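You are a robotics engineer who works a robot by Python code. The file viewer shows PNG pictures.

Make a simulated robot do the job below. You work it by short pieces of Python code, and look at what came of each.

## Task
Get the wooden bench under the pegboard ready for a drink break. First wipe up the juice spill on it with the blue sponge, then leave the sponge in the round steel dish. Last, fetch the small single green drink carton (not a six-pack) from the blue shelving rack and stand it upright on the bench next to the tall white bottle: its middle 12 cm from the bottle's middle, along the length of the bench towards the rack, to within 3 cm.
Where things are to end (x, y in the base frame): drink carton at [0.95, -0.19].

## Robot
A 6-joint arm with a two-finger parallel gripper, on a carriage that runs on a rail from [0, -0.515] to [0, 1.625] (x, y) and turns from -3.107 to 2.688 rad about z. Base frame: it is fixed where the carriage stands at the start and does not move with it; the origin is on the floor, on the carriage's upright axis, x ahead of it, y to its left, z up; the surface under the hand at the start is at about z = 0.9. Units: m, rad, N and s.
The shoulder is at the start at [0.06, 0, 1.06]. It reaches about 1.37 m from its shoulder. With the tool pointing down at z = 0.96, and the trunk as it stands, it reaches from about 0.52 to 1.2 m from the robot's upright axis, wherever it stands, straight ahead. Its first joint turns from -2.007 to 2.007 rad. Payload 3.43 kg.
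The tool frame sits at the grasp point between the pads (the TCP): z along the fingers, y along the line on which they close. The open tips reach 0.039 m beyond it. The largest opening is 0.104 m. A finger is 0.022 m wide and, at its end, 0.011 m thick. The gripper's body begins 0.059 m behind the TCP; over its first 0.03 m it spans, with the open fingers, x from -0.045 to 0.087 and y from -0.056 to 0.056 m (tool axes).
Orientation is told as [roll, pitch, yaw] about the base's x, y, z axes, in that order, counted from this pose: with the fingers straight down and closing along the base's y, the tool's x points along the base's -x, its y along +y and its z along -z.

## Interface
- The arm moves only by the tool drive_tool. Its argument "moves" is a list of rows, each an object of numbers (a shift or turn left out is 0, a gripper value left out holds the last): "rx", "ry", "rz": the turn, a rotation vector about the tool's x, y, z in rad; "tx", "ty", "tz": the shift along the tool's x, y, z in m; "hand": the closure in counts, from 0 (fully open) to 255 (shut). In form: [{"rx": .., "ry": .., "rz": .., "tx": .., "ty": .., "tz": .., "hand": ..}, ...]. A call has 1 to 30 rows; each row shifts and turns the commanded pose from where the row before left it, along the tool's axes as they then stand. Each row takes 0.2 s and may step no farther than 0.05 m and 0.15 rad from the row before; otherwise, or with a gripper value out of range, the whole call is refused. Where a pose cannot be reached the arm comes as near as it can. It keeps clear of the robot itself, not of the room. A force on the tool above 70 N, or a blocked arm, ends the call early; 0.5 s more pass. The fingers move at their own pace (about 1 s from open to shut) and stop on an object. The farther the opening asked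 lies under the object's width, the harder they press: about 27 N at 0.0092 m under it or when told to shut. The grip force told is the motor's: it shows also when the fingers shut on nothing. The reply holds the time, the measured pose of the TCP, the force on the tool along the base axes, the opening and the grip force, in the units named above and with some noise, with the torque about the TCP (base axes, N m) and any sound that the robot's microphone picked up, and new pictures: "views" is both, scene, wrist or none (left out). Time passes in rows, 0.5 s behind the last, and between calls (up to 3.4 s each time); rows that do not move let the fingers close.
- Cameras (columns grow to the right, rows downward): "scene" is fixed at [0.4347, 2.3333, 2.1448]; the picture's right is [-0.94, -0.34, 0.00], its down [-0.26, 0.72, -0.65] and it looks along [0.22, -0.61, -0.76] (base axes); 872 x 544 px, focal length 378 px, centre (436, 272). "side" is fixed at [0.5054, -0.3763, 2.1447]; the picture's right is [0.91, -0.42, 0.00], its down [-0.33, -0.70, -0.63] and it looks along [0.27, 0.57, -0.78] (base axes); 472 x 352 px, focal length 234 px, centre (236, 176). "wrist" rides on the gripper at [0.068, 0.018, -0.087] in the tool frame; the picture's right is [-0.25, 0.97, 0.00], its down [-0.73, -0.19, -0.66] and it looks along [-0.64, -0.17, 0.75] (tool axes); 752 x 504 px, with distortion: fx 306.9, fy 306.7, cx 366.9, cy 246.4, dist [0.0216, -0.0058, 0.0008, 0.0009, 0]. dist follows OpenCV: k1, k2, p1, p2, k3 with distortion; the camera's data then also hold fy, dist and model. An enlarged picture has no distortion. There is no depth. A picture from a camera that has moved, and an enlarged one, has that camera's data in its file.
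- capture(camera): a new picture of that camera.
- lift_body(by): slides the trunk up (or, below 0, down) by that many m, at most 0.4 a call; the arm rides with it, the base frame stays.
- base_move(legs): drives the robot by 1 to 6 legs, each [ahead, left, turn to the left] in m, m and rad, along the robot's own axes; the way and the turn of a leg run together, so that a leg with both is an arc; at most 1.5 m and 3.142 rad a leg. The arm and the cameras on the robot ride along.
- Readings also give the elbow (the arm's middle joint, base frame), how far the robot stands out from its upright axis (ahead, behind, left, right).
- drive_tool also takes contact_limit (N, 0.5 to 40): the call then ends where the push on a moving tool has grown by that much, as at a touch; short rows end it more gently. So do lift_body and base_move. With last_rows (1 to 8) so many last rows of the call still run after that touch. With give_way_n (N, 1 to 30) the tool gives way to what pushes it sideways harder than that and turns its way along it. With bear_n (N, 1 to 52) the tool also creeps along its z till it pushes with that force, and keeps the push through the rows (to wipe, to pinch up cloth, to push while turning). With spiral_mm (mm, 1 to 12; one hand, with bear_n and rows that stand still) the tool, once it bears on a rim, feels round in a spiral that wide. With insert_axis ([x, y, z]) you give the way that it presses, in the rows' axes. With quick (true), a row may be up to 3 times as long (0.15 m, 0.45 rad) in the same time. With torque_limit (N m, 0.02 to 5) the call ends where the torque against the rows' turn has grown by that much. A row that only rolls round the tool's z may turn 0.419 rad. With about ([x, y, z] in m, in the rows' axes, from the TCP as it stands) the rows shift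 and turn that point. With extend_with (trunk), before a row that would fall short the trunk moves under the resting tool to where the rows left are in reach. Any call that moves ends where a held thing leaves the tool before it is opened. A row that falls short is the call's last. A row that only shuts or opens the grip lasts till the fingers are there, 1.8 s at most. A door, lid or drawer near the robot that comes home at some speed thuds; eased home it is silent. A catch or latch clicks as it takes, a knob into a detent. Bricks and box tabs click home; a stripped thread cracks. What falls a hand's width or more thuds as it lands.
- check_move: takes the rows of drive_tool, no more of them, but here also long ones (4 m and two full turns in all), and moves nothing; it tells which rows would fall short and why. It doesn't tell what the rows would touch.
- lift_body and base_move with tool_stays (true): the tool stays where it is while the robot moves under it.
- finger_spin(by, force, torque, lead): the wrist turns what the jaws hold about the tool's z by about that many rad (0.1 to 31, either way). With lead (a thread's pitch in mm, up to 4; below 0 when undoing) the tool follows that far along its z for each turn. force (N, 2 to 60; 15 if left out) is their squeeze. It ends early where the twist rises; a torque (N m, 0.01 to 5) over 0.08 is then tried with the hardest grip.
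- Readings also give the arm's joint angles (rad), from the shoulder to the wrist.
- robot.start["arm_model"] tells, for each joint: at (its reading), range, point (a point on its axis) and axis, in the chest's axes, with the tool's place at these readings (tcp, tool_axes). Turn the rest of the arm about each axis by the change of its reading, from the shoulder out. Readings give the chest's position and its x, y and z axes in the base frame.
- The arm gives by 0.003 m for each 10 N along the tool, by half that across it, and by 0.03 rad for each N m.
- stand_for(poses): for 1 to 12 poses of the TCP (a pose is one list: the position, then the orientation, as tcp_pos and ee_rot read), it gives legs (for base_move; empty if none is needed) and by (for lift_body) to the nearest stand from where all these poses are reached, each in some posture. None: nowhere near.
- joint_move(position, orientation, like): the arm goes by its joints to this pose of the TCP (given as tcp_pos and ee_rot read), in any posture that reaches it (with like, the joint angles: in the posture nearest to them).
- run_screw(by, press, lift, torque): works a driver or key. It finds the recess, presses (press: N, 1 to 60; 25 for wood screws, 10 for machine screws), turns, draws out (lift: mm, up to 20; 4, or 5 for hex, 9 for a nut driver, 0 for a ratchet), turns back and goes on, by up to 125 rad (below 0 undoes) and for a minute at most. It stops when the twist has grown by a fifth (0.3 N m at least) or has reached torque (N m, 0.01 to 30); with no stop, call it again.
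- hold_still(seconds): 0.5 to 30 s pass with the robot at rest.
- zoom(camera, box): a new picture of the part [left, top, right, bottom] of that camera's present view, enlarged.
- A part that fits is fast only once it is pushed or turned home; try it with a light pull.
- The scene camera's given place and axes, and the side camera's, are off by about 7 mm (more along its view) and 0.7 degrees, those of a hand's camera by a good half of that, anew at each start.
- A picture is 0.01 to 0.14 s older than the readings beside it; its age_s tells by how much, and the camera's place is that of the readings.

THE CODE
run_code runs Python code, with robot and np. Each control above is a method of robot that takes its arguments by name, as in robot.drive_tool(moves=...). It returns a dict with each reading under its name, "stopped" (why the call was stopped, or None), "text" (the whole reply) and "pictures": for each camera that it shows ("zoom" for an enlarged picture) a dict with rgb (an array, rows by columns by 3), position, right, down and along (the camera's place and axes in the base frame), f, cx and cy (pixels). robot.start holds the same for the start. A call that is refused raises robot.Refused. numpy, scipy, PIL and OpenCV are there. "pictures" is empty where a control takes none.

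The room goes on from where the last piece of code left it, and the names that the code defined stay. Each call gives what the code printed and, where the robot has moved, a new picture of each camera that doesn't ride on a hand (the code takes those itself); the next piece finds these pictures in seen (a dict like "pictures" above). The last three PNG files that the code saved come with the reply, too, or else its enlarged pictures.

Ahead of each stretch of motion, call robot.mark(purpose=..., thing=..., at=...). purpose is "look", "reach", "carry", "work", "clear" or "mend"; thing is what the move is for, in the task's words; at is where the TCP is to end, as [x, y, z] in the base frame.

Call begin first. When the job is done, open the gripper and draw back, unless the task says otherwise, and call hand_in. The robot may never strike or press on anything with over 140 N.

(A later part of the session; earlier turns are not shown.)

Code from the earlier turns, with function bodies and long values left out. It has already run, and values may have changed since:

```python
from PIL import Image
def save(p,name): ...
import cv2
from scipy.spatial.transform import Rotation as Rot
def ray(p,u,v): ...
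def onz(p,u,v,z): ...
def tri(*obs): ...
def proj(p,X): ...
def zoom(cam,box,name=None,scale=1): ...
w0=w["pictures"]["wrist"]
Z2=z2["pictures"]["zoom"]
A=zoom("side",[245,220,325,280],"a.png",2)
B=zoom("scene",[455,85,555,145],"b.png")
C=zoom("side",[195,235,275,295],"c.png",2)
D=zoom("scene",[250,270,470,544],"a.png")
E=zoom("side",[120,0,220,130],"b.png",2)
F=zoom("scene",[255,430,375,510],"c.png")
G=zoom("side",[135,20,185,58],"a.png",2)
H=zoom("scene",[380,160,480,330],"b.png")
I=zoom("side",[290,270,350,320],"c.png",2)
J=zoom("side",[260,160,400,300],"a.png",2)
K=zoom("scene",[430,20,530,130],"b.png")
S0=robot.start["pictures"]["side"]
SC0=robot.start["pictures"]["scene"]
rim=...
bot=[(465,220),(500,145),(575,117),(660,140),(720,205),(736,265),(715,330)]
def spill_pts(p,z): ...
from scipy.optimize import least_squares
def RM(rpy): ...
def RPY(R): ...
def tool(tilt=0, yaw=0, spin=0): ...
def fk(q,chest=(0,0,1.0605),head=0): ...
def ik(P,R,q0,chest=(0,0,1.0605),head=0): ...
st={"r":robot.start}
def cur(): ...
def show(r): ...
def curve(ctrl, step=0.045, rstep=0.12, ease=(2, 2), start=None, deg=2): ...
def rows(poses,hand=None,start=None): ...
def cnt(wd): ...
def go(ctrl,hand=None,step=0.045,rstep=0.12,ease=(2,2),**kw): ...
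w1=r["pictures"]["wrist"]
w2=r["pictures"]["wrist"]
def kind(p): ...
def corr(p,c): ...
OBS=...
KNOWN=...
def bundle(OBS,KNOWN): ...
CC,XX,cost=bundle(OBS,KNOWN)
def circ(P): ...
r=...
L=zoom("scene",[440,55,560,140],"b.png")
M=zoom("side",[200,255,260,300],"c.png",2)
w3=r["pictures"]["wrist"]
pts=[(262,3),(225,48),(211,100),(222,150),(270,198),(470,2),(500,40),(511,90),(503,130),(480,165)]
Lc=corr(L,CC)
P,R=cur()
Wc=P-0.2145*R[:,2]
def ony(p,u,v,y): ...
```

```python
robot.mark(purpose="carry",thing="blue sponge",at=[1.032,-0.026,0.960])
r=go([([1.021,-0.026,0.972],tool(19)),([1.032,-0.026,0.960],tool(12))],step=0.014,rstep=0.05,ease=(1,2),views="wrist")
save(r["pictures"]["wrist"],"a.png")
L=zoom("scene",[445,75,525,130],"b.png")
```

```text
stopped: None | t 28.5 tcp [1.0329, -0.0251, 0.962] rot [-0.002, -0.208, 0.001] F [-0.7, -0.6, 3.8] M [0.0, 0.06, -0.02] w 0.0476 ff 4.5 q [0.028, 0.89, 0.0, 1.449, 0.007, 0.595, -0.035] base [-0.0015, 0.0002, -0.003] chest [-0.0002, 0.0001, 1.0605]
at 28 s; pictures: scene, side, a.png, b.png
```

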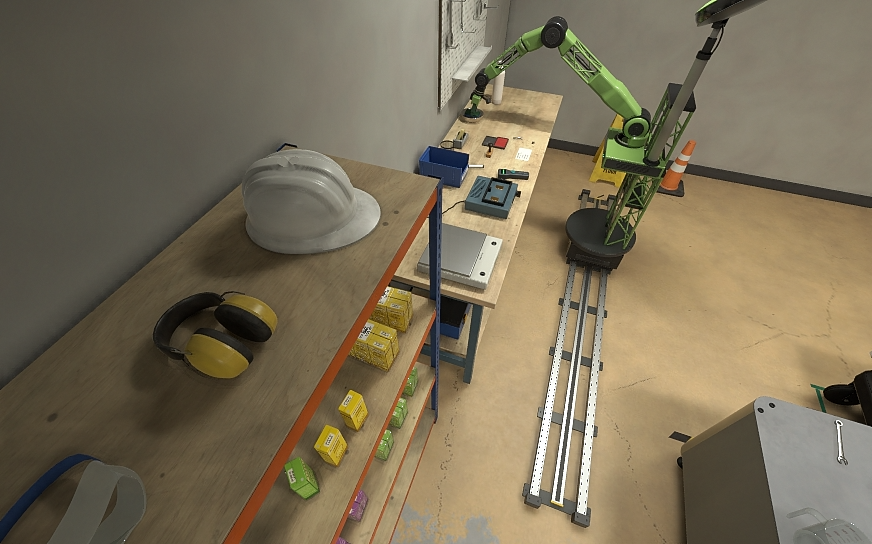

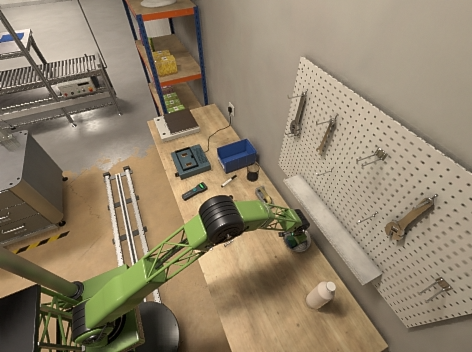

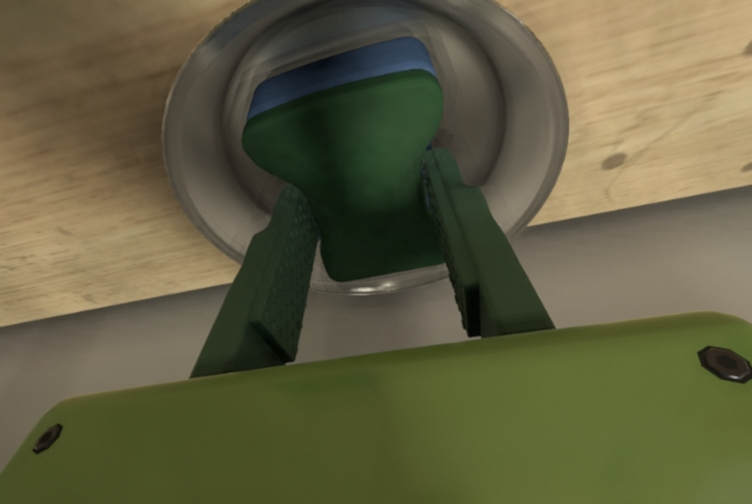

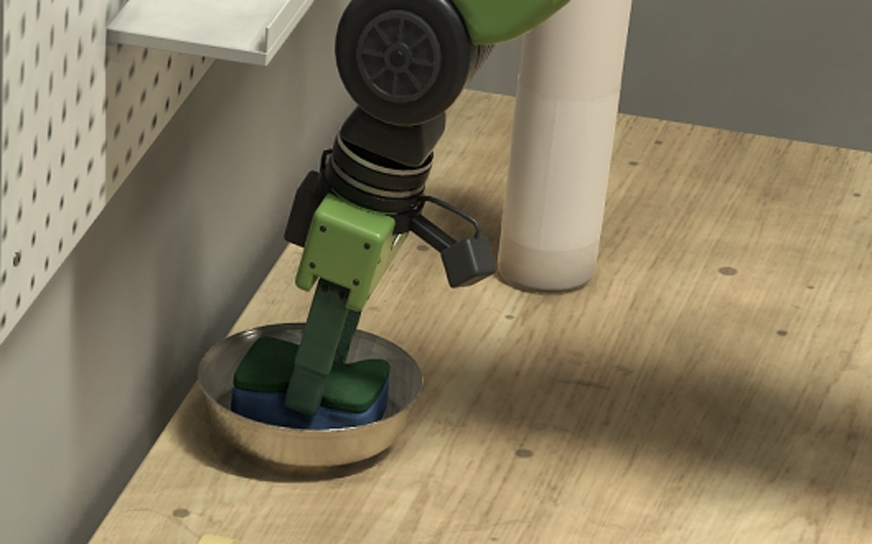

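```python
Fc,Dc,Gc,Ec,Hc=[corr(p,CC) for p in (F,D,G,E,H)]
top=np.array([onz(Fc,*q,1.228) for q in [(229,238),(329,183),(383,338),(273,397)]])
print(top,top.mean(0),[round(np.linalg.norm(top[i]-top[(i+1)%4]),4) for i in range(4)])
e=(top[2]-top[1])+(top[3]-top[0]);print("long axis",np.degrees(np.arctan2(-e[1],-e[0])))
e=(top[0]-top[1])+(top[3]-top[2]);print("short axis",np.degrees(np.arctan2(e[1],e[0])))
for z in (1.09,1.1,1.11): print(z,[onz(Fc,*q,z) for q in [(424,280),(470,418),(377,475)]])
print("yellow1",[onz(Dc,*q,1.228)[:2] for q in [(369,307),(395,319),(371,364),(345,351)]])
print("yellow2",[onz(Dc,*q,1.228)[:2] for q in [(416,238),(440,248),(418,289),(393,277)]])
print("shelf front",[onz(Dc,*q,1.10) for q in [(587,62),(480,310),(381,535)]])
print("top shelf front",[onz(Dc,*q,1.595) for q in [(487,0),(163,540)]])
print("beam lower",[ (lambda o,d:o+d*(0.692-o[0])/d[0])(*ray(Dc,*q)) for q in [(509,0),(200,540)]])
print("far corners",onz(Gc,12,378,1.10),onz(Gc,738,258,1.10))
print("purple",onz(Gc,160,478,1.10),onz(Gc,75,200,1.228),onz(Gc,58,140,1.228))
N=zoom("scene",[230,470,370,544],"a.png")
```

```text
[[0.8267 2.2391 1.228 ]
 [0.8055 2.2134 1.228 ]
 [0.7632 2.247  1.228 ]
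 [0.7866 2.2734 1.228 ]] [0.7955 2.2432 1.228 ] [np.float64(0.0333), np.float64(0.054), np.float64(0.0353), np.float64(0.0528)]
long axis -39.472135901543105
short axis 49.38104998030679
1.09 [array([0.8085, 2.2122, 1.09  ]), array([0.7683, 2.2457, 1.09  ]), array([0.7899, 2.2727, 1.09  ])]
1.1 [array([0.8049, 2.2133, 1.1   ]), array([0.7651, 2.2465, 1.1   ]), array([0.7866, 2.2733, 1.1   ])]
1.11 [array([0.8014, 2.2145, 1.11  ]), array([0.762 , 2.2473, 1.11  ]), array([0.7832, 2.2739, 1.11  ])]
yellow1 [array([0.7856, 2.13  ]), array([0.7494, 2.1316]), array([0.7501, 2.185 ]), array([0.7856, 2.1831])]
yellow2 [array([0.7743, 2.0342]), array([0.7395, 2.0353]), array([0.7408, 2.0907]), array([0.7767, 2.0883])]
shelf front [array([0.6971, 1.6103, 1.1   ]), array([0.6901, 2.0531, 1.1   ]), array([0.6879, 2.3203, 1.1   ])]
top shelf front [array([0.6916, 1.9147, 1.595 ]), array([0.6913, 2.3735, 1.595 ])]
beam lower [array([0.692 , 1.8701, 1.5466]), array([0.692 , 2.3689, 1.5439])]
far corners [0.6907 2.5991 1.1   ] [1.1296 2.5966 1.1   ]
purple [0.742  2.4212 1.1   ] [0.7431 2.4673 1.228 ] [0.7512 2.5617 1.228 ]
at 28 s; pictures: a.png
```

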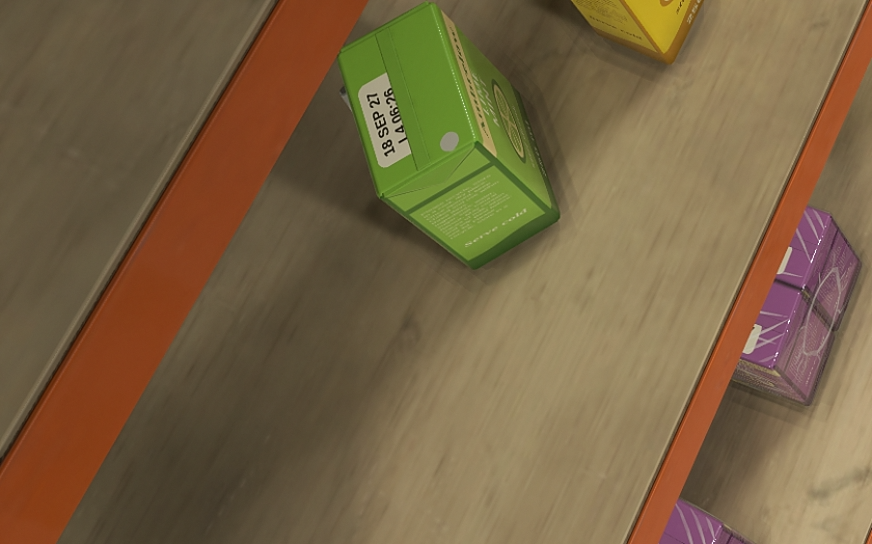

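```python
AZ=50.0;TL=30
Rg=tool(TL,AZ);cen=np.array([0.7955,2.2432,0]);fw=np.array([np.cos(np.radians(AZ)),np.sin(np.radians(AZ)),0])
Pg=cen-0.012*fw+[0,0,1.222];Ppre=Pg-0.068*Rg[:,2]
Ptrav=np.array([0.57,2.19-1.60,1.285])
print(Pg,Ppre)
ctrl=[([1.027,-0.025,0.99],tool(17)),([1.0,-0.025,1.04],tool(25)),([0.83,0.15,1.17],tool(30,15)),(Ptrav,Rg)]
ps=curve(ctrl,step=0.047,ease=(3,2));q=st["r"]["joint angles"];print(len(ps))
for p,R_ in ps:
    q,e=ik(p,R_,q);Wc=p-0.2145*R_[:,2]
    print(p,q,e,"ledge",round(np.hypot(Wc[0]-1.03,Wc[2]-1.221)-0.042,3),"tipz",round((p+0.039*R_[:,2])[2],3))
for p in (Ptrav+[0,1.6,0],Ppre,Pg):
    q,e=ik(p,Rg,q,(0,1.6,1.0605));pts=fk(q,(0,1.6,1.0605))[2];print(q,e,"elbow",pts[3],"wrist",pts[5])
print(robot.check_move(moves=rows(ps))["text"])
```

```text
[0.7878 2.234  1.222 ] [0.7659 2.208  1.2809]
22
[ 1.0307 -0.0251  0.9712] [ 0.0269  0.8742  0.      1.4693  0.0095  0.5612 -0.0349] 0.0 ledge 0.023 tipz 0.933
[ 1.0248 -0.025   0.9901] [ 0.0276  0.8388  0.      1.5155  0.016   0.4929 -0.0408] 0.0 ledge 0.03 tipz 0.953
[ 1.0106 -0.0243  1.0197] [ 0.028   0.7813  0.      1.5925  0.0283  0.3896 -0.0531] 0.0 ledge 0.057 tipz 0.983
[ 0.9832 -0.0041  1.049 ] [ 0.0086  0.7162  0.      1.6794  0.0571  0.3184 -0.09  ] 0.0 ledge 0.096 tipz 1.013
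[0.9553 0.022  1.0731] [-0.0186  0.66    0.      1.7498  0.0904  0.2789 -0.1324] 0.0 ledge 0.132 tipz 1.038
[0.9275 0.0497 1.0954] [-0.0497  0.6078  0.      1.8102  0.1232  0.2534 -0.1734] 0.0 ledge 0.168 tipz 1.061
[0.9    0.0791 1.1159] [-0.0849  0.5593  0.      1.862   0.1514  0.2376 -0.2084] 0.0 ledge 0.202 tipz 1.081
[0.8739 0.1117 1.133 ] [-0.1263  0.5177  0.      1.9039  0.1713  0.2295 -0.2329] 0.0 ledge 0.233 tipz 1.099
[0.8488 0.146  1.1482] [-0.1722  0.481   0.      1.9378  0.1816  0.2268 -0.2455] 0.0 ledge 0.262 tipz 1.114
[0.8242 0.1813 1.1621] [-0.2217  0.4484  0.      1.9645  0.1824  0.2283 -0.2466] 0.0 ledge 0.289 tipz 1.128
[0.8001 0.2171 1.1752] [-0.2743  0.4194  0.      1.9845  0.1748  0.2336 -0.2372] 0.0 ledge 0.315 tipz 1.141
[0.7763 0.2535 1.1877] [-0.3294  0.3939  0.      1.9981  0.1605  0.2421 -0.2194] 0.0 ledge 0.34 tipz 1.154
[0.7527 0.2901 1.1996] [-0.3866  0.3719  0.      2.0054  0.1417  0.2538 -0.1957] 0.0 ledge 0.365 tipz 1.166
[0.7294 0.327  1.2112] [-0.4454  0.3536  0.      2.0065  0.1205  0.2683 -0.1685] 0.0 ledge 0.389 tipz 1.177
[0.7062 0.3642 1.2224] [-0.5052  0.3391  0.      2.0015  0.0989  0.2854 -0.1404] 0.0 ledge 0.412 tipz 1.189
[0.6832 0.4015 1.2334] [-0.5655  0.3284  0.      1.9906  0.0785  0.3051 -0.1132] 0.0 ledge 0.435 tipz 1.2
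[0.6604 0.439  1.2441] [-0.6258  0.3215  0.      1.9739  0.0604  0.327  -0.0886] 0.0 ledge 0.457 tipz 1.21
[0.6376 0.4766 1.2546] [-0.6854  0.3186  0.      1.9513  0.0452  0.3511 -0.0677] 0.0 ledge 0.479 tipz 1.221
[0.615  0.5143 1.2649] [-0.7439  0.3197  0.      1.9231  0.0334  0.3771 -0.0513] 0.0 ledge 0.501 tipz 1.231
[0.5925 0.5521 1.275 ] [-0.8008  0.3246  0.      1.8893  0.0251  0.405  -0.0396] 0.0 ledge 0.522 tipz 1.241
[0.5775 0.5774 1.2817] [-0.8377  0.33    0.      1.8637  0.0214  0.4246 -0.0346] 0.0 ledge 0.536 tipz 1.248
[0.57  0.59  1.285] [-0.8557  0.3333  0.      1.85    0.0201  0.4347 -0.0329] 0.0 ledge 0.543 tipz 1.251
[-0.8557  0.3333  0.      1.85    0.0201  0.4347 -0.0329] 0.0 elbow [0.2368 1.8036 1.6973] wrist [0.5011 2.1079 1.4708]
[-0.6901  0.5376  0.      1.4932  0.1613  0.6003 -0.2921] 0.0 elbow [0.3632 1.8503 1.6294] wrist [0.697  2.1259 1.4667]
[-0.6973  0.6173  0.      1.4738  0.1705  0.5398 -0.2989] 0.0 elbow [0.3952 1.8808 1.5963] wrist [0.7189 2.1519 1.4078]
would fall short: row 13, 14, 15, 16, 17, 18, 19, 20, 21, 22 (row 13: the arm would meet the robot's body; short by 0.011 m and 0.017 rad; no clear posture reaches the last pose from here; with extend_with the robot looks for a place from which the rows are in reach)
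at 28 s; pictures: scene, side
```

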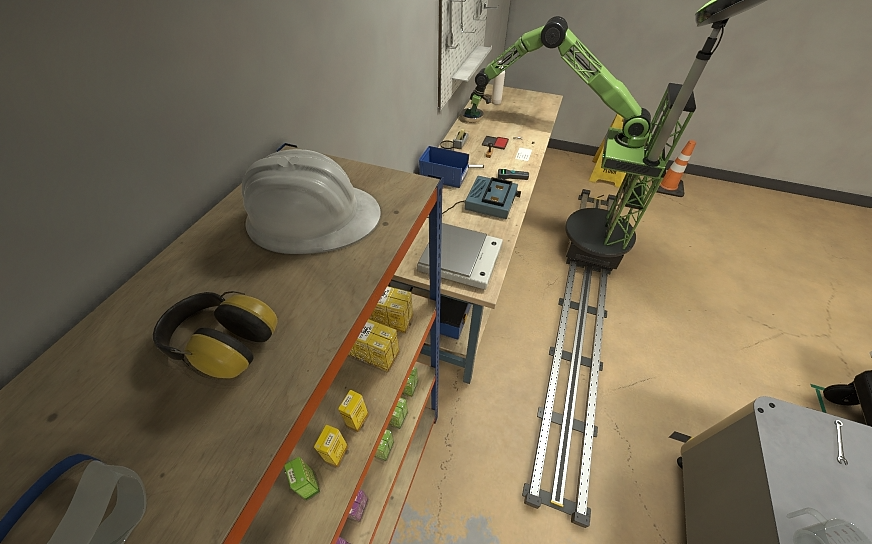

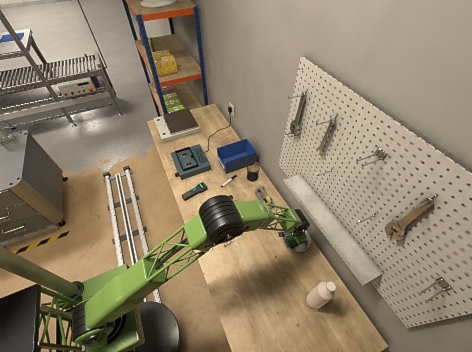

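```python
def pose(P,R): return [float(x) for x in P]+[float(x) for x in RPY(R)]
s=robot.stand_for(poses=[pose([0.57,2.19,1.285],Rg),pose(Ppre,Rg),pose(Pg,Rg),pose([0.58,2.26,1.245],Rg)])
print(s["text"]);print({k:v for k,v in s.items() if k not in("text","pictures")})
_=zoom("scene",[520,0,800,290],"a.png")
```

```text
legs: None
by: None
{'stopped': None, 'legs': None, 'by': None}
at 28 s; pictures: scene, side, a.png
```

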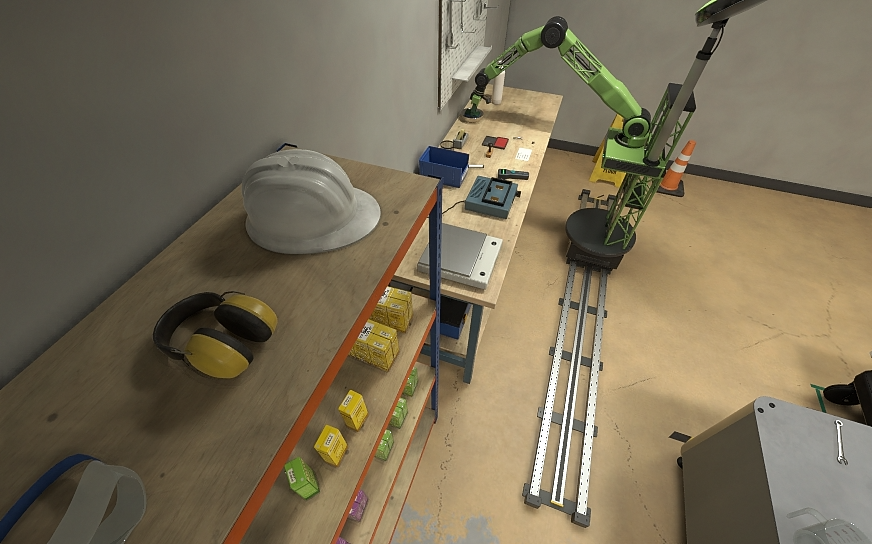

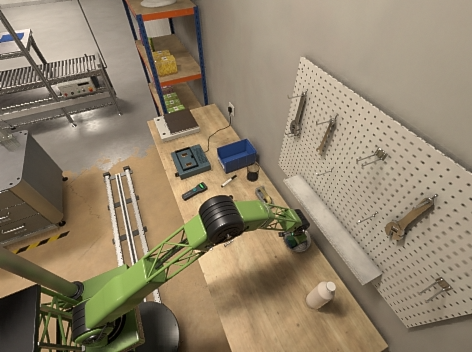

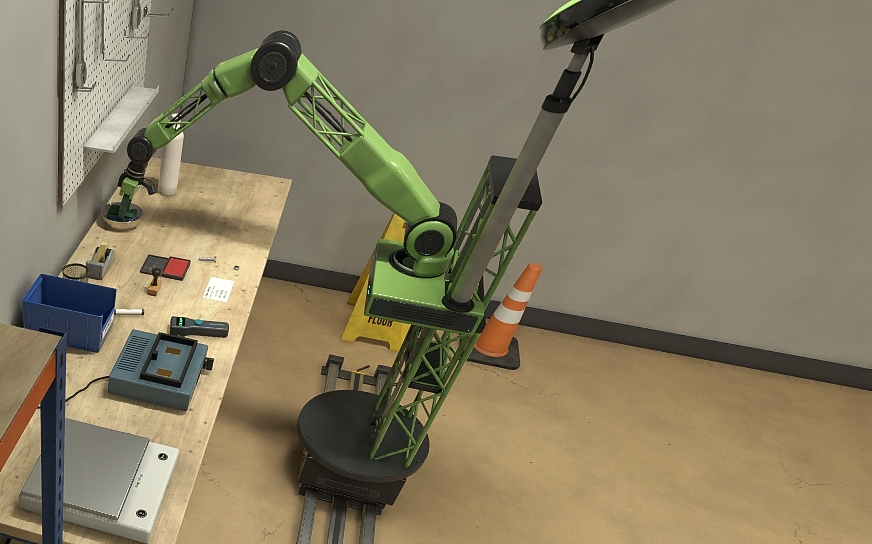

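```python
def chk(P,R,via=None):
    ps=(via or [])+[(np.array(P,float),R)]
    return robot.check_move(moves=rows(ps))["text"]
via=[(np.array([1.0,-0.025,1.04]),tool(25))]
for az in (-40,-20,0,15,25,40):
    for rad,z in ((0.76,1.285),(0.95,1.28),(0.98,1.22)):
        a=np.radians(az);P=[0.06+rad*np.cos(a),rad*np.sin(a),z]
        print(az,rad,z,chk(P,tool(30,az+8),via)[:150])
print(robot.stand_for(poses=[pose(Pg,Rg)])["text"])
print(robot.stand_for(poses=[pose([0.79,1.5,1.22],Rg)])["text"])
print(robot.stand_for(poses=[pose([0.79,1.0,1.22],Rg)])["text"])
```

```text
-40 0.76 1.285 would fall short: row 2 (row 2: the arm would meet the robot's body; short by 0.286 m and 0.244 rad; no clear posture reaches the last pose from here;
-40 0.95 1.28 would fall short: row 2 (row 2: the arm would meet the robot's body; short by 0.338 m and 0.279 rad; no clear posture reaches the last pose from here;
-40 0.98 1.22 would fall short: row 2 (row 2: the arm would meet the robot's body; short by 0.34 m and 0.297 rad; no clear posture reaches the last pose from here; 
-20 0.76 1.285 would fall short: row 2 (row 2: the arm would meet the robot's body; short by 0.006 m and 0.0 rad; no clear posture reaches the last pose from here; i
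-20 0.95 1.28 every row is in reach
-20 0.98 1.22 every row is in reach
0 0.76 1.285 every row is in reach
0 0.95 1.28 every row is in reach
0 0.98 1.22 every row is in reach
15 0.76 1.285 every row is in reach
15 0.95 1.28 every row is in reach
15 0.98 1.22 every row is in reach
25 0.76 1.285 would fall short: row 2 (row 2: the arm would meet the robot's body; short by 0.039 m and 0.052 rad; no clear posture reaches the last pose from here;
25 0.95 1.28 would fall short: row 2 (row 2: the arm would meet the robot's body; short by 0.054 m and 0.052 rad; no clear posture reaches the last pose from here;
25 0.98 1.22 would fall short: row 2 (row 2: the arm would meet the robot's body; short by 0.054 m and 0.052 rad; no clear posture reaches the last pose from here;
40 0.76 1.285 would fall short: row 2 (row 2: the arm would meet the robot's body; short by 0.251 m and 0.314 rad; no clear posture reaches the last pose from here;
40 0.95 1.28 would fall short: row 2 (row 2: the arm would meet the robot's body; short by 0.311 m and 0.367 rad; no clear posture reaches the last pose from here;
40 0.98 1.22 would fall short: row 2 (row 2: the arm would meet the robot's body; short by 0.316 m and 0.367 rad; no clear posture reaches the last pose from here;
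legs: None
by: None
legs: [[0.0001, 0.9749, 0.0], [0.0, 0.0, 0.262]]
by: 0.0
legs: [[0.0, 0.4499, 0.0], [0.0, 0.0, 0.262]]
by: 0.0
at 28 s; pictures: scene, side
```

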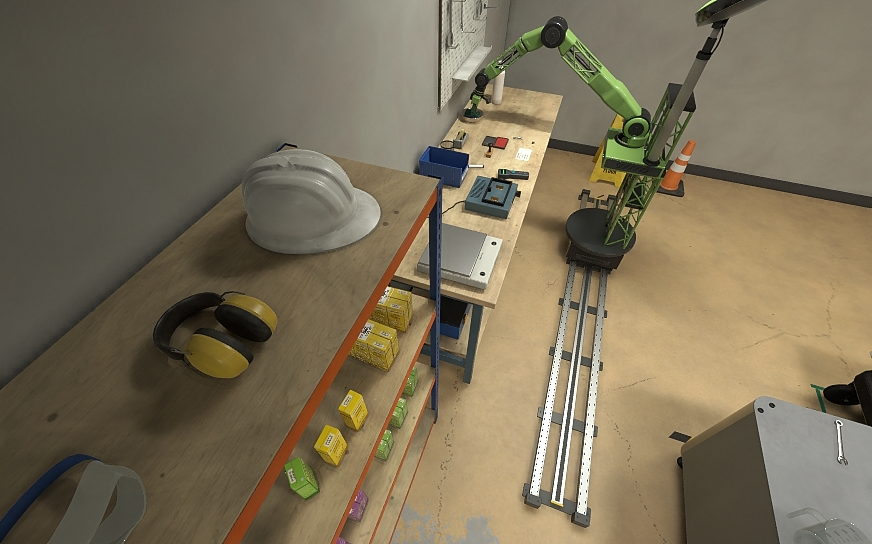

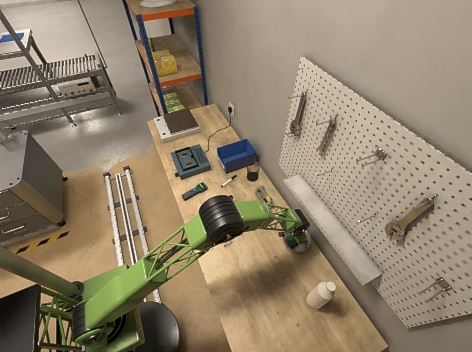

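```python
HD=0.80
Ptr=np.array([0.8706,0.051,1.285]);Rtr=tool(30,AZ-np.degrees(HD))
robot.mark(purpose="clear",thing="blue sponge",at=Ptr.tolist())
ps=curve([([1.027,-0.025,0.99],tool(17)),([1.0,-0.025,1.045],tool(25)),([0.93,0.01,1.16],tool(30,2)),(Ptr,Rtr)],step=0.045,ease=(3,2))
rw=[dict(hand=cnt(0.085))]+rows(ps)
print(robot.check_move(moves=rw)["text"])
r=show(robot.drive_tool(moves=rw))
L=zoom("scene",[445,75,565,150],"b.png")
M=zoom("side",[200,205,330,305],"c.png",2)
```

```text
every row is in reach
stopped: None | t 31.7 tcp [0.8669, 0.0489, 1.2833] rot [0.003, -0.526, 0.067] F [-1.1, 1.0, 0.2] M [-0.01, 0.01, 0.04] w 0.0848 ff 0.1 q [-0.058, 0.372, 0.0, 1.792, 0.017, 0.45, -0.023] base [-0.0015, 0.0002, -0.003] chest [-0.0003, -0.0, 1.0605]
at 32 s; pictures: scene, side, b.png, c.png
```

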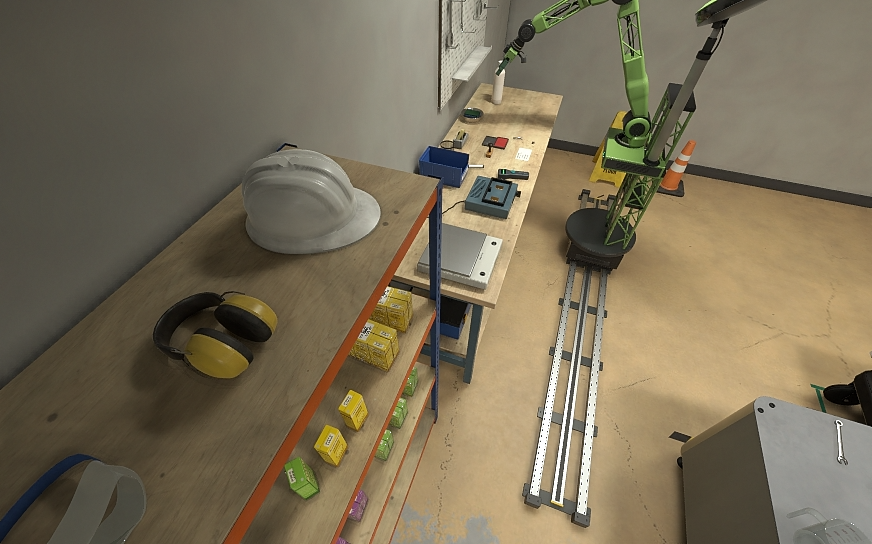

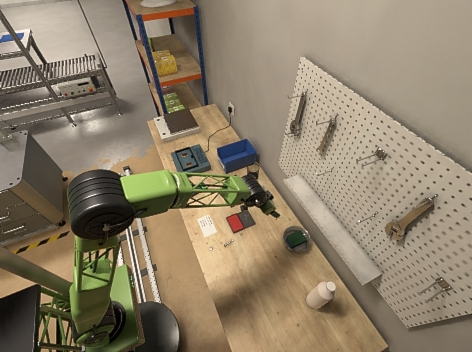

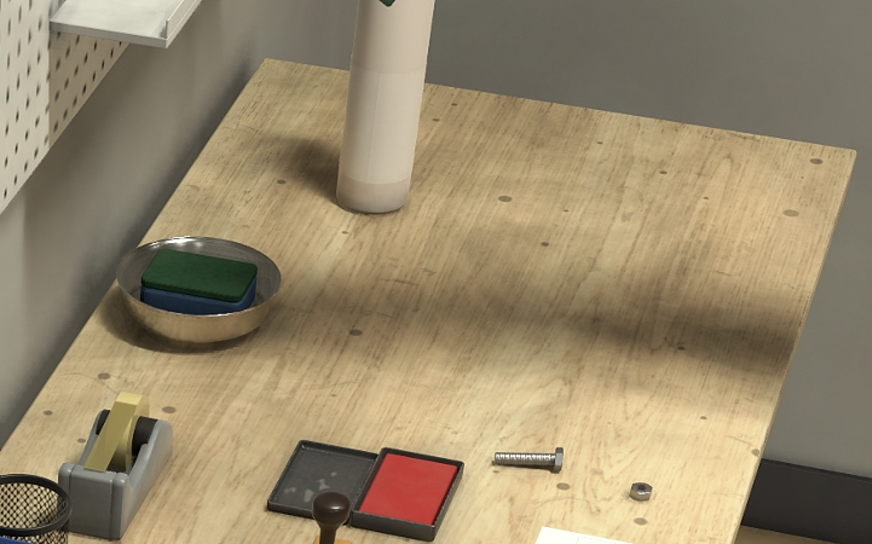

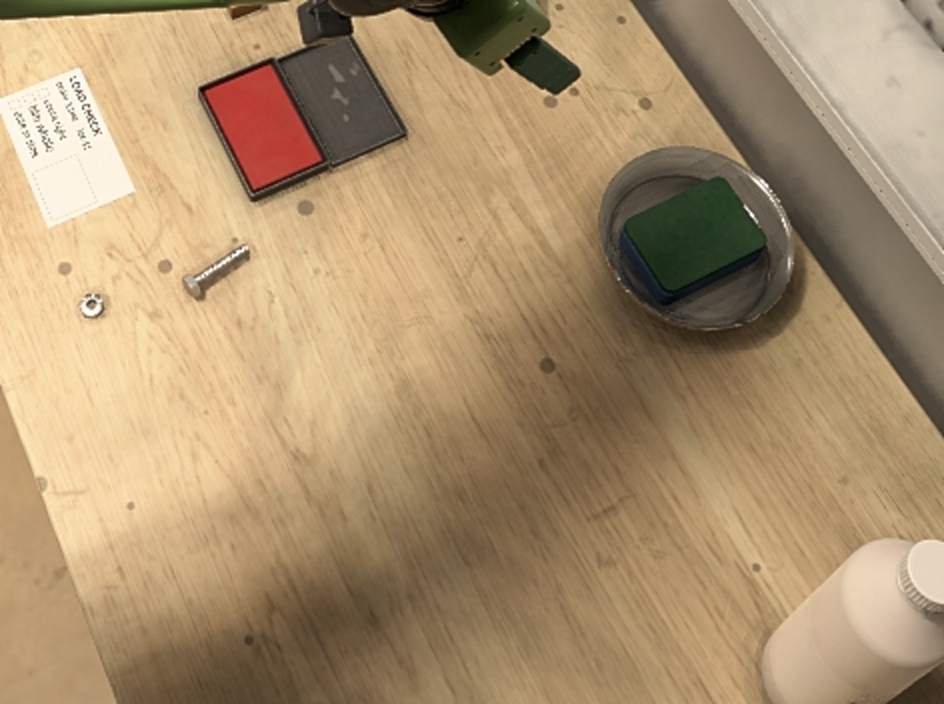

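```python
robot.mark(purpose="reach",thing="green drink carton",at=[0.57,2.18,1.285])
d=0.95
r=show(robot.base_move(legs=[[0,0.6,HD],[d*np.sin(HD),d*np.cos(HD),0]]))
print(r["text"])
w4=robot.capture(camera="wrist")["pictures"]["wrist"];save(w4,"a.png")
```

```text
stopped: None | t 39.7 tcp [0.5669, 2.1597, 1.2823] rot [0.005, -0.526, 0.87] F [0.3, -0.5, 0.9] M [-0.01, 0.01, 0.03] w 0.0848 ff 0.1 q [-0.059, 0.372, 0.0, 1.791, 0.017, 0.452, -0.023] base [0.0026, 1.5025, 0.803] chest [-0.0002, 1.502, 1.0605]
clock: 39.7
tcp_pos: [0.5669, 2.1597, 1.2823]
ee_rot: [0.005, -0.526, 0.87]
ft_force: [0.3, -0.5, 0.9]
moment: [-0.01, 0.01, 0.03]
width: 0.0848
finger_force: 0.1
joint angles: [-0.059, 0.372, 0.0, 1.791, 0.017, 0.452, -0.023]
elbow: [0.2308, 1.7691, 1.6858]
trunk travel left (down, up): [-0.675, 0.315]
robot x, y, heading: [0.0026, 1.5025, 0.803]
stands out: [0.899, 1.712, 0.405, 1.654]
chest position: [-0.0002, 1.502, 1.0605]
chest axes: [[0.6934, 0.7205, -0.0001], [-0.7205, 0.6934, -0.0002], [0.0, 0.0002, 1.0]]
cut short: leg 1
at 40 s; pictures: scene, side, a.png
```

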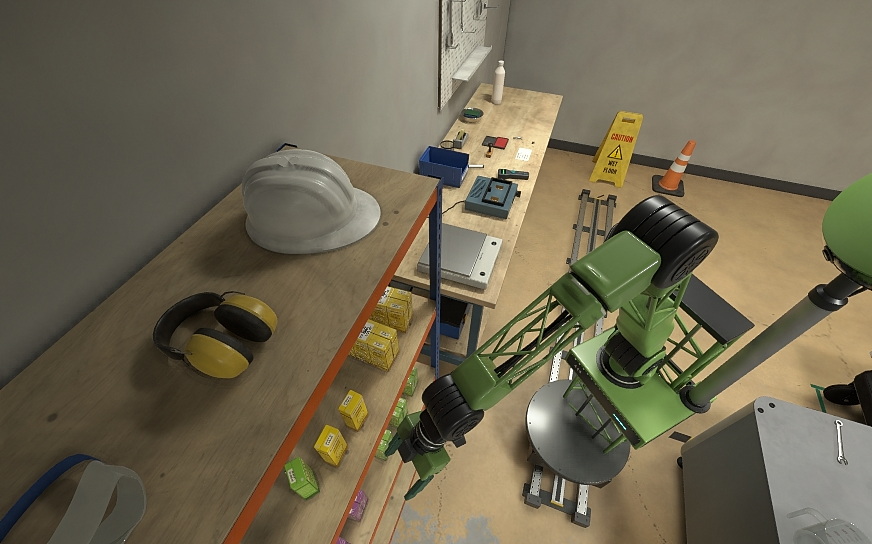

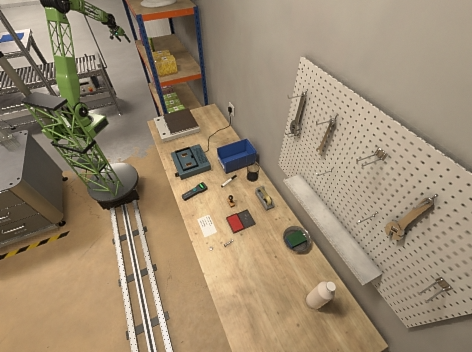

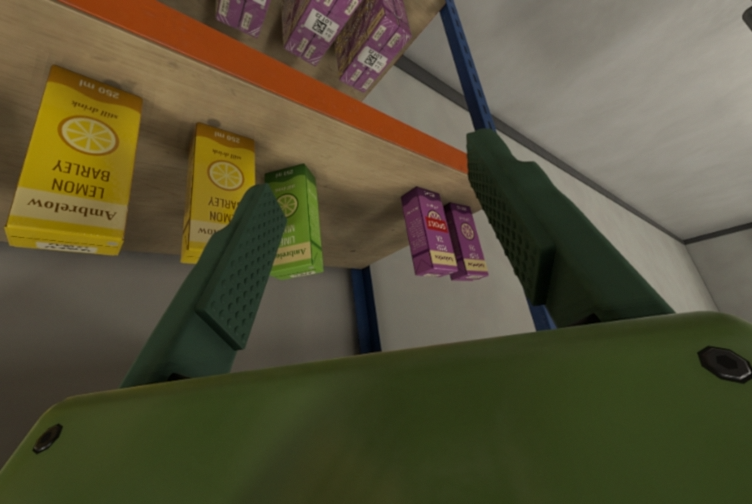

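```python
def overlay(p,name,box=None,scale=3,extra=[]):
    pc=corr(p,CC);im=cv2.resize(p["rgb"],None,fx=scale,fy=scale,interpolation=cv2.INTER_CUBIC).copy()
    im=np.clip(im.astype(float)*1.4,0,255).astype(np.uint8)
    for X in [np.r_[t[:2],z] for t in top for z in (1.10,1.228)]+extra:
        u=(proj(pc,X)+.5)*scale-.5;cv2.circle(im,(int(u[0]),int(u[1])),3,(255,0,0),-1)
    if box: im=im[box[1]*scale:box[3]*scale,box[0]*scale:box[2]*scale]
    Image.fromarray(im).save(name)
yel=[np.array([x,y,z]) for x,y in [(0.7494,2.1316),(0.7501,2.185),(0.7395,2.0353),(0.7408,2.0907)] for z in (1.10,1.228)]
overlay(w4,"a.png",[0,40,360,300],3,yel)
```

```text
at 40 s; pictures: a.png
```

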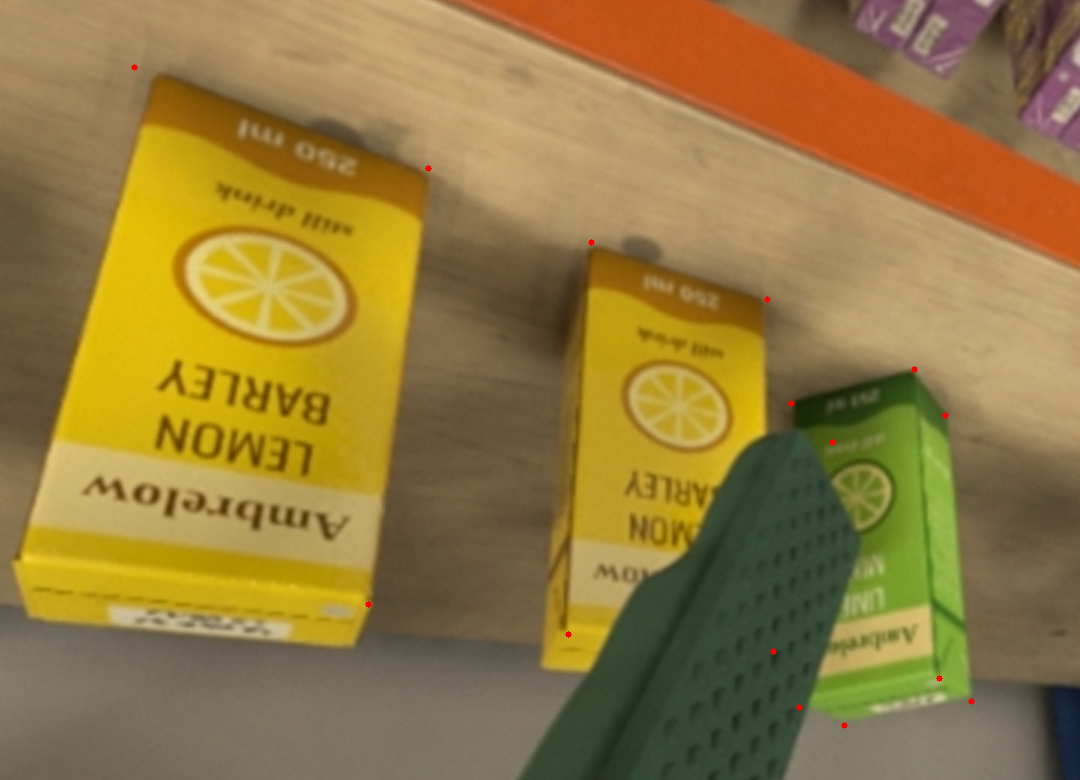

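```python
robot.mark(purpose="reach",thing="green drink carton",at=Pg.tolist())
ps=curve([([0.70,2.20,1.286],Rg),(Ppre+[0,0,0.002],Rg)],step=0.035,ease=(2,3))
print(robot.check_move(moves=rows(ps+[(Pg,Rg)]))["text"])
r=show(robot.drive_tool(moves=rows(ps),views="wrist"))
w5=r["pictures"]["wrist"];overlay(w5,"a.png",[150,0,600,380],2,yel)
L=zoom("scene",[230,390,470,544],"b.png")
M=zoom("side",[110,0,190,70],"c.png",2)
```

```text
every row is in reach
stopped: None | t 41.8 tcp [0.7659, 2.2079, 1.2831] rot [0.002, -0.525, 0.874] F [0.3, -0.5, -0.7] M [0.01, 0.0, -0.01] w 0.0848 ff 0.2 q [0.079, 0.609, 0.0, 1.349, 0.126, 0.667, -0.225] base [0.0024, 1.5022, 0.803] chest [-0.0002, 1.5015, 1.0605]
at 42 s; pictures: scene, side, a.png, b.png, c.png
```

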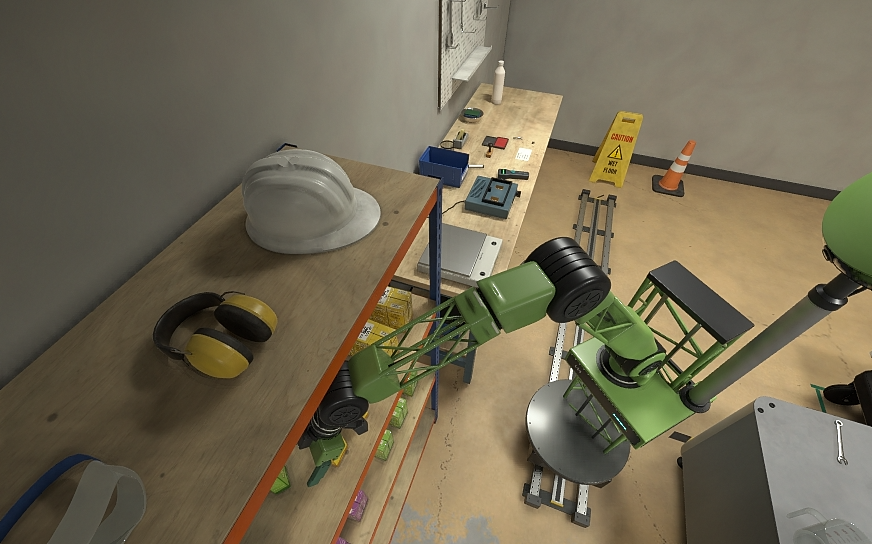

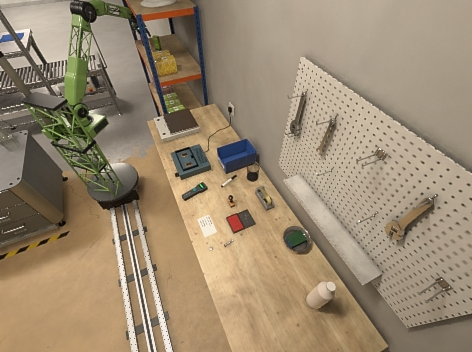

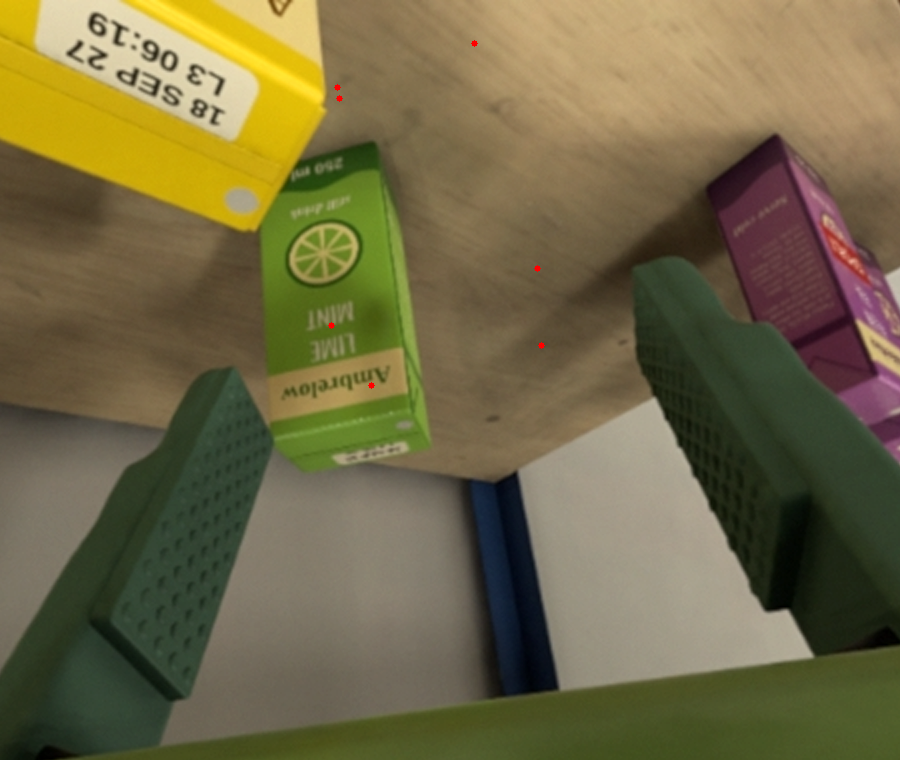

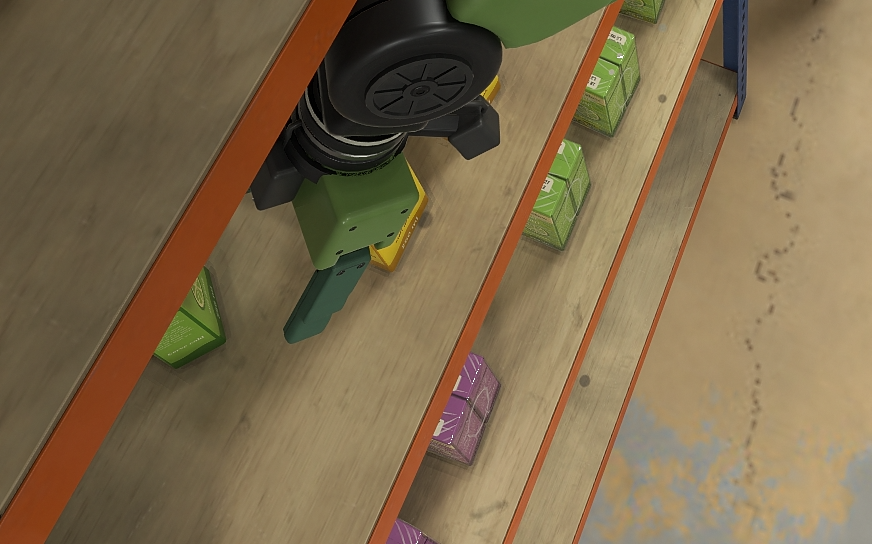

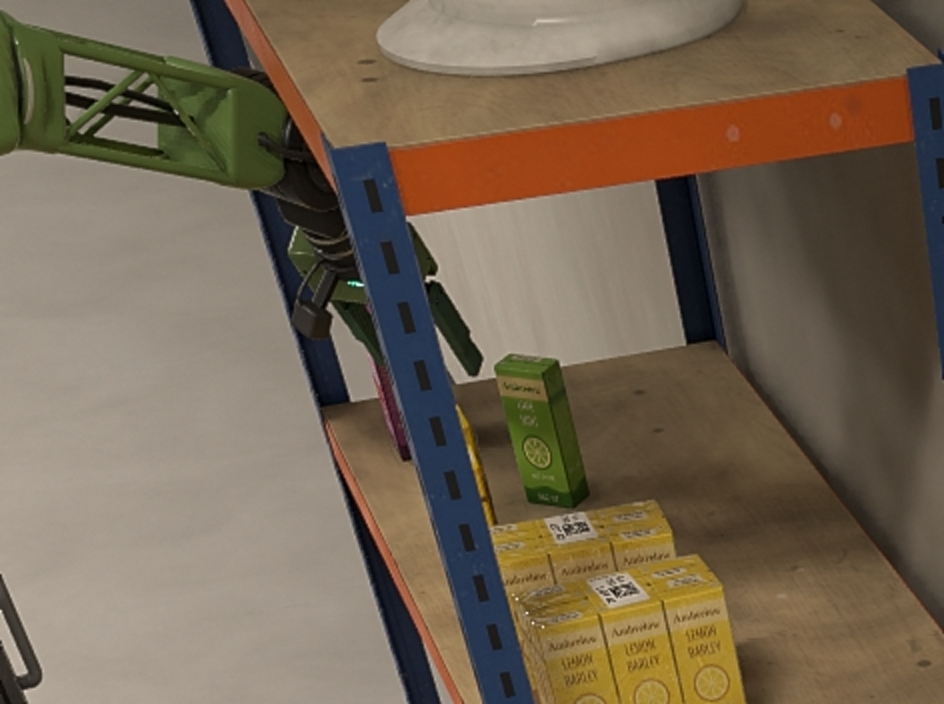

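```python
print(r["text"])
w6=robot.capture(camera="wrist")["pictures"]["wrist"]
Image.fromarray(np.clip(cv2.resize(w6["rgb"][50:260,240:420],None,fx=4,fy=4,interpolation=cv2.INTER_CUBIC)*1.4,0,255).astype(np.uint8)).save("a.png")
M2=zoom("side",[145,30,185,58],"c.png",2)
L2=zoom("scene",[255,455,315,505],"b.png")
print(np.abs(w6["rgb"].astype(float)-w5["rgb"]).mean())
```

```text
clock: 41.8
tcp_pos: [0.7659, 2.2079, 1.2831]
ee_rot: [0.002, -0.525, 0.874]
ft_force: [0.3, -0.5, -0.7]
moment: [0.01, 0.0, -0.01]
width: 0.0848
finger_force: 0.2
joint angles: [0.079, 0.609, 0.0, 1.349, 0.126, 0.667, -0.225]
elbow: [0.3627, 1.832, 1.602]
joints allow a turn about the tool's z of: [3.142, -2.793]
trunk travel left (down, up): [-0.675, 0.315]
robot x, y, heading: [0.0024, 1.5022, 0.803]
stands out: [1.072, 1.712, 0.405, 1.654]
chest position: [-0.0002, 1.5015, 1.0605]
chest axes: [[0.6935, 0.7205, 0.0], [-0.7205, 0.6935, 0.0001], [0.0001, 0.0, 1.0]]
0.8202122382641
at 42 s; pictures: a.png, c.png, b.png
```

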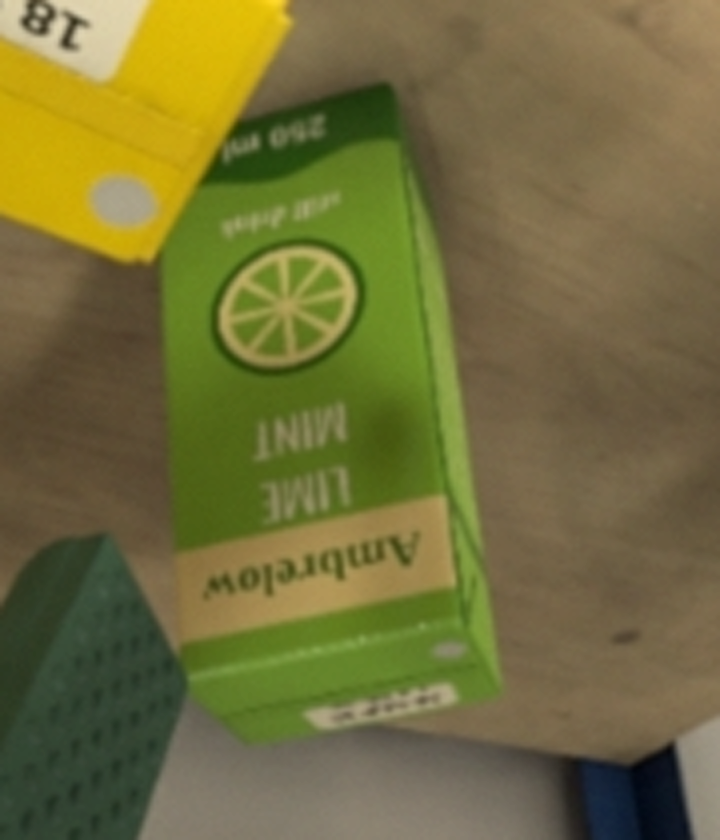

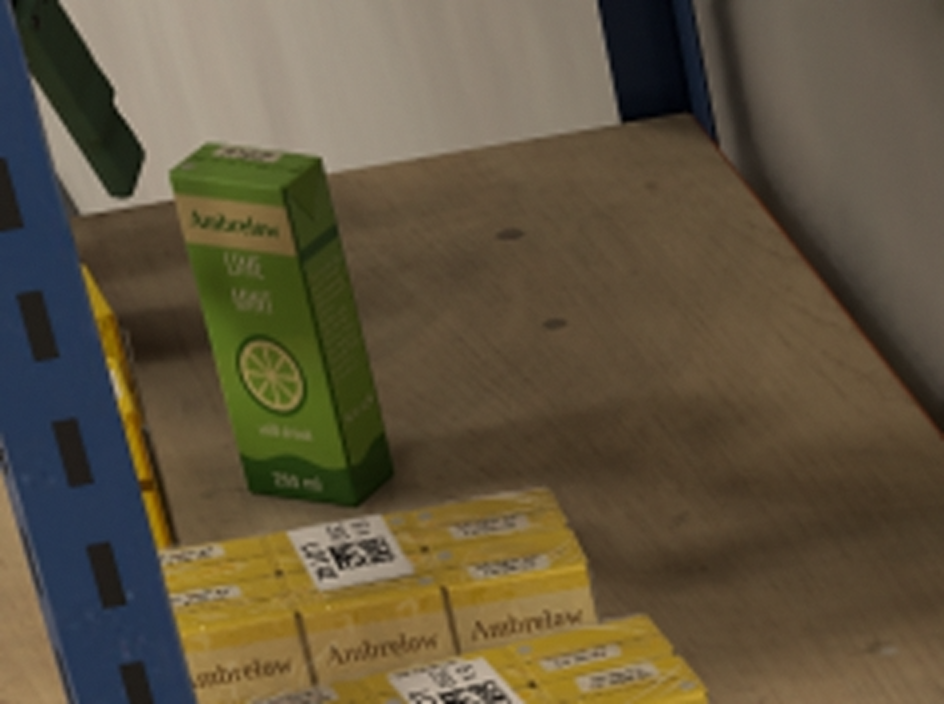

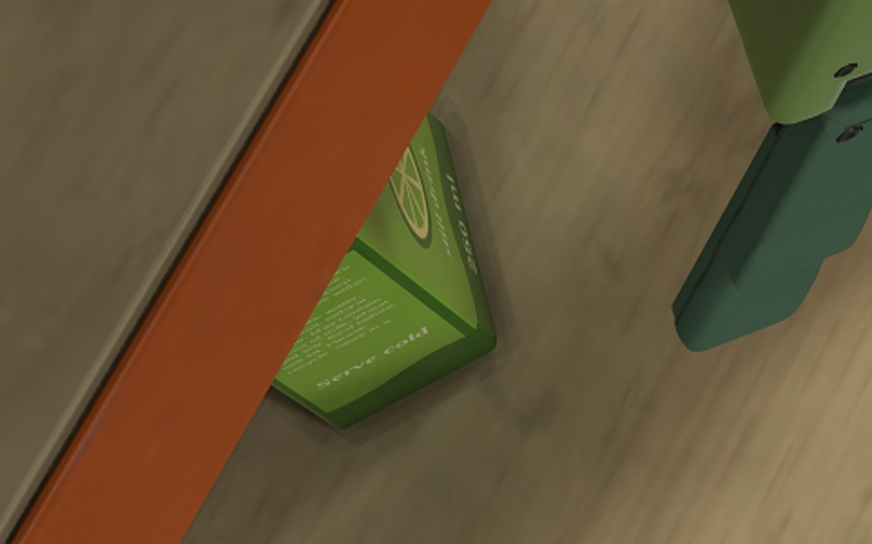

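```python
L2c,M2c,w6c=corr(L2,CC),corr(M2,CC),corr(w6,CC)
print([onz(L2c,*q,1.10) for q in [(441,120),(497,346),(345,430)]])
def wp(u,v): return (240+(u+.5)/4-.5,50+(v+.5)/4-.5)
# corner names: (s along fw, t along left, top?)
obs=[(L2c,(441,120),(-1,-1,0)),(L2c,(497,346),(-1,1,0)),(L2c,(345,430),(1,1,0)),
 (M2c,(171,173),(-1,1,1)),(M2c,(284,188),(-1,-1,1)),(M2c,(321,157),(1,-1,1)),(M2c,(208,143),(1,1,1)),(M2c,(251,493),(-1,1,0)),(M2c,(356,506),(-1,-1,0)),(M2c,(394,474),(1,-1,0)),
 (w6c,wp(392,81),(-1,1,0)),(w6c,wp(461,622),(-1,1,1)),(w6c,wp(186,675),(-1,-1,1)),(w6c,wp(503,693),(1,1,1)),(w6c,wp(248,745),(1,-1,1))]
def corners(x,s,t,k):
    f=np.array([np.cos(x[2]),np.sin(x[2]),0]);l=np.array([-f[1],f[0],0])
    return np.array([x[0],x[1],x[5+k]])+s*x[3]/2*f+t*x[4]/2*l
def f(x):
    res=[]
    for p,uv,c in obs:
        o,d=ray(p,*uv);e=corners(x,*c)-o;res+=list((e-d*(e@d))/(0.001+0.0007*np.linalg.norm(e)))
    return res
s=least_squares(f,[0.86,2.24,0.87,0.035,0.054,1.10,1.228]);print(s.x,np.degrees(s.x[2]),s.cost)
cx=s.x
AZ=np.degrees(cx[2]);fw=np.array([np.cos(cx[2]),np.sin(cx[2]),0]);lf=np.array([-fw[1],fw[0],0])
for TL in (30,):
    Rg=tool(TL,AZ);Pg=np.array([cx[0],cx[1],1.222])-0.012*fw;Ppre=Pg-0.068*Rg[:,2]
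    q=r["joint angles"]
    for p in (Ppre,Pg,Pg+[0,0,0.03]):
        q,e=ik(p,Rg,q,(0,1.5015,1.0605),0.8044);pts=fk(q,(0,1.5015,1.0605),0.8044)[2]
        wv=pts[5];el=pts[3];u=(el-wv)/np.linalg.norm(el-wv)
        print(p,q,e,"wrist",wv,"forearm at x=.69",wv+u*(0.69-wv[0])/u[0],"cam",p+Rg@np.array([0.068,0.018,-0.087]))
# camera housing measured from the scene zoom
print([ (lambda P:(cur()[1].T@(P-cur()[0])))(onz(corr(L,CC),u,v,z)) for u,v,z in [(499,143,1.31),(468,160,1.31),(485,105,1.33)]])
```

```text
[array([0.8774, 2.2273, 1.1   ]), array([0.8381, 2.2626, 1.1   ]), array([0.8603, 2.2884, 1.1   ])]
[0.8683 2.2576 0.8348 0.0335 0.0523 1.1013 1.2265] 47.831640219782955 2.0418946465305337
[0.8374 2.2235 1.2809] [ 0.1128  0.711   0.      1.1481  0.1031  0.7659 -0.1987] 0.0 wrist [0.7654 2.1441 1.4667] forearm at x=.69 [0.69   2.0816 1.4853] cam [0.7553 2.1597 1.3222]
[0.8602 2.2487 1.222 ] [ 0.1078  0.7906  0.      1.1099  0.1041  0.7242 -0.198 ] 0.0 wrist [0.7882 2.1693 1.4078] forearm at x=.69 [0.69   2.0871 1.4377] cam [0.7781 2.1849 1.2633]
[0.8602 2.2487 1.252 ] [ 0.1078  0.7797  0.      1.0672  0.0983  0.7776 -0.1901] 0.0 wrist [0.7882 2.1693 1.4378] forearm at x=.69 [0.69   2.0871 1.4605] cam [0.7781 2.1849 1.2933]
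[array([ 0.096 ,  0.0268, -0.0866]), array([ 0.0785,  0.0266, -0.0765]), array([ 0.087 ,  0.0093, -0.1046])]
at 42 s; pictures: none, as the robot has not moved
```

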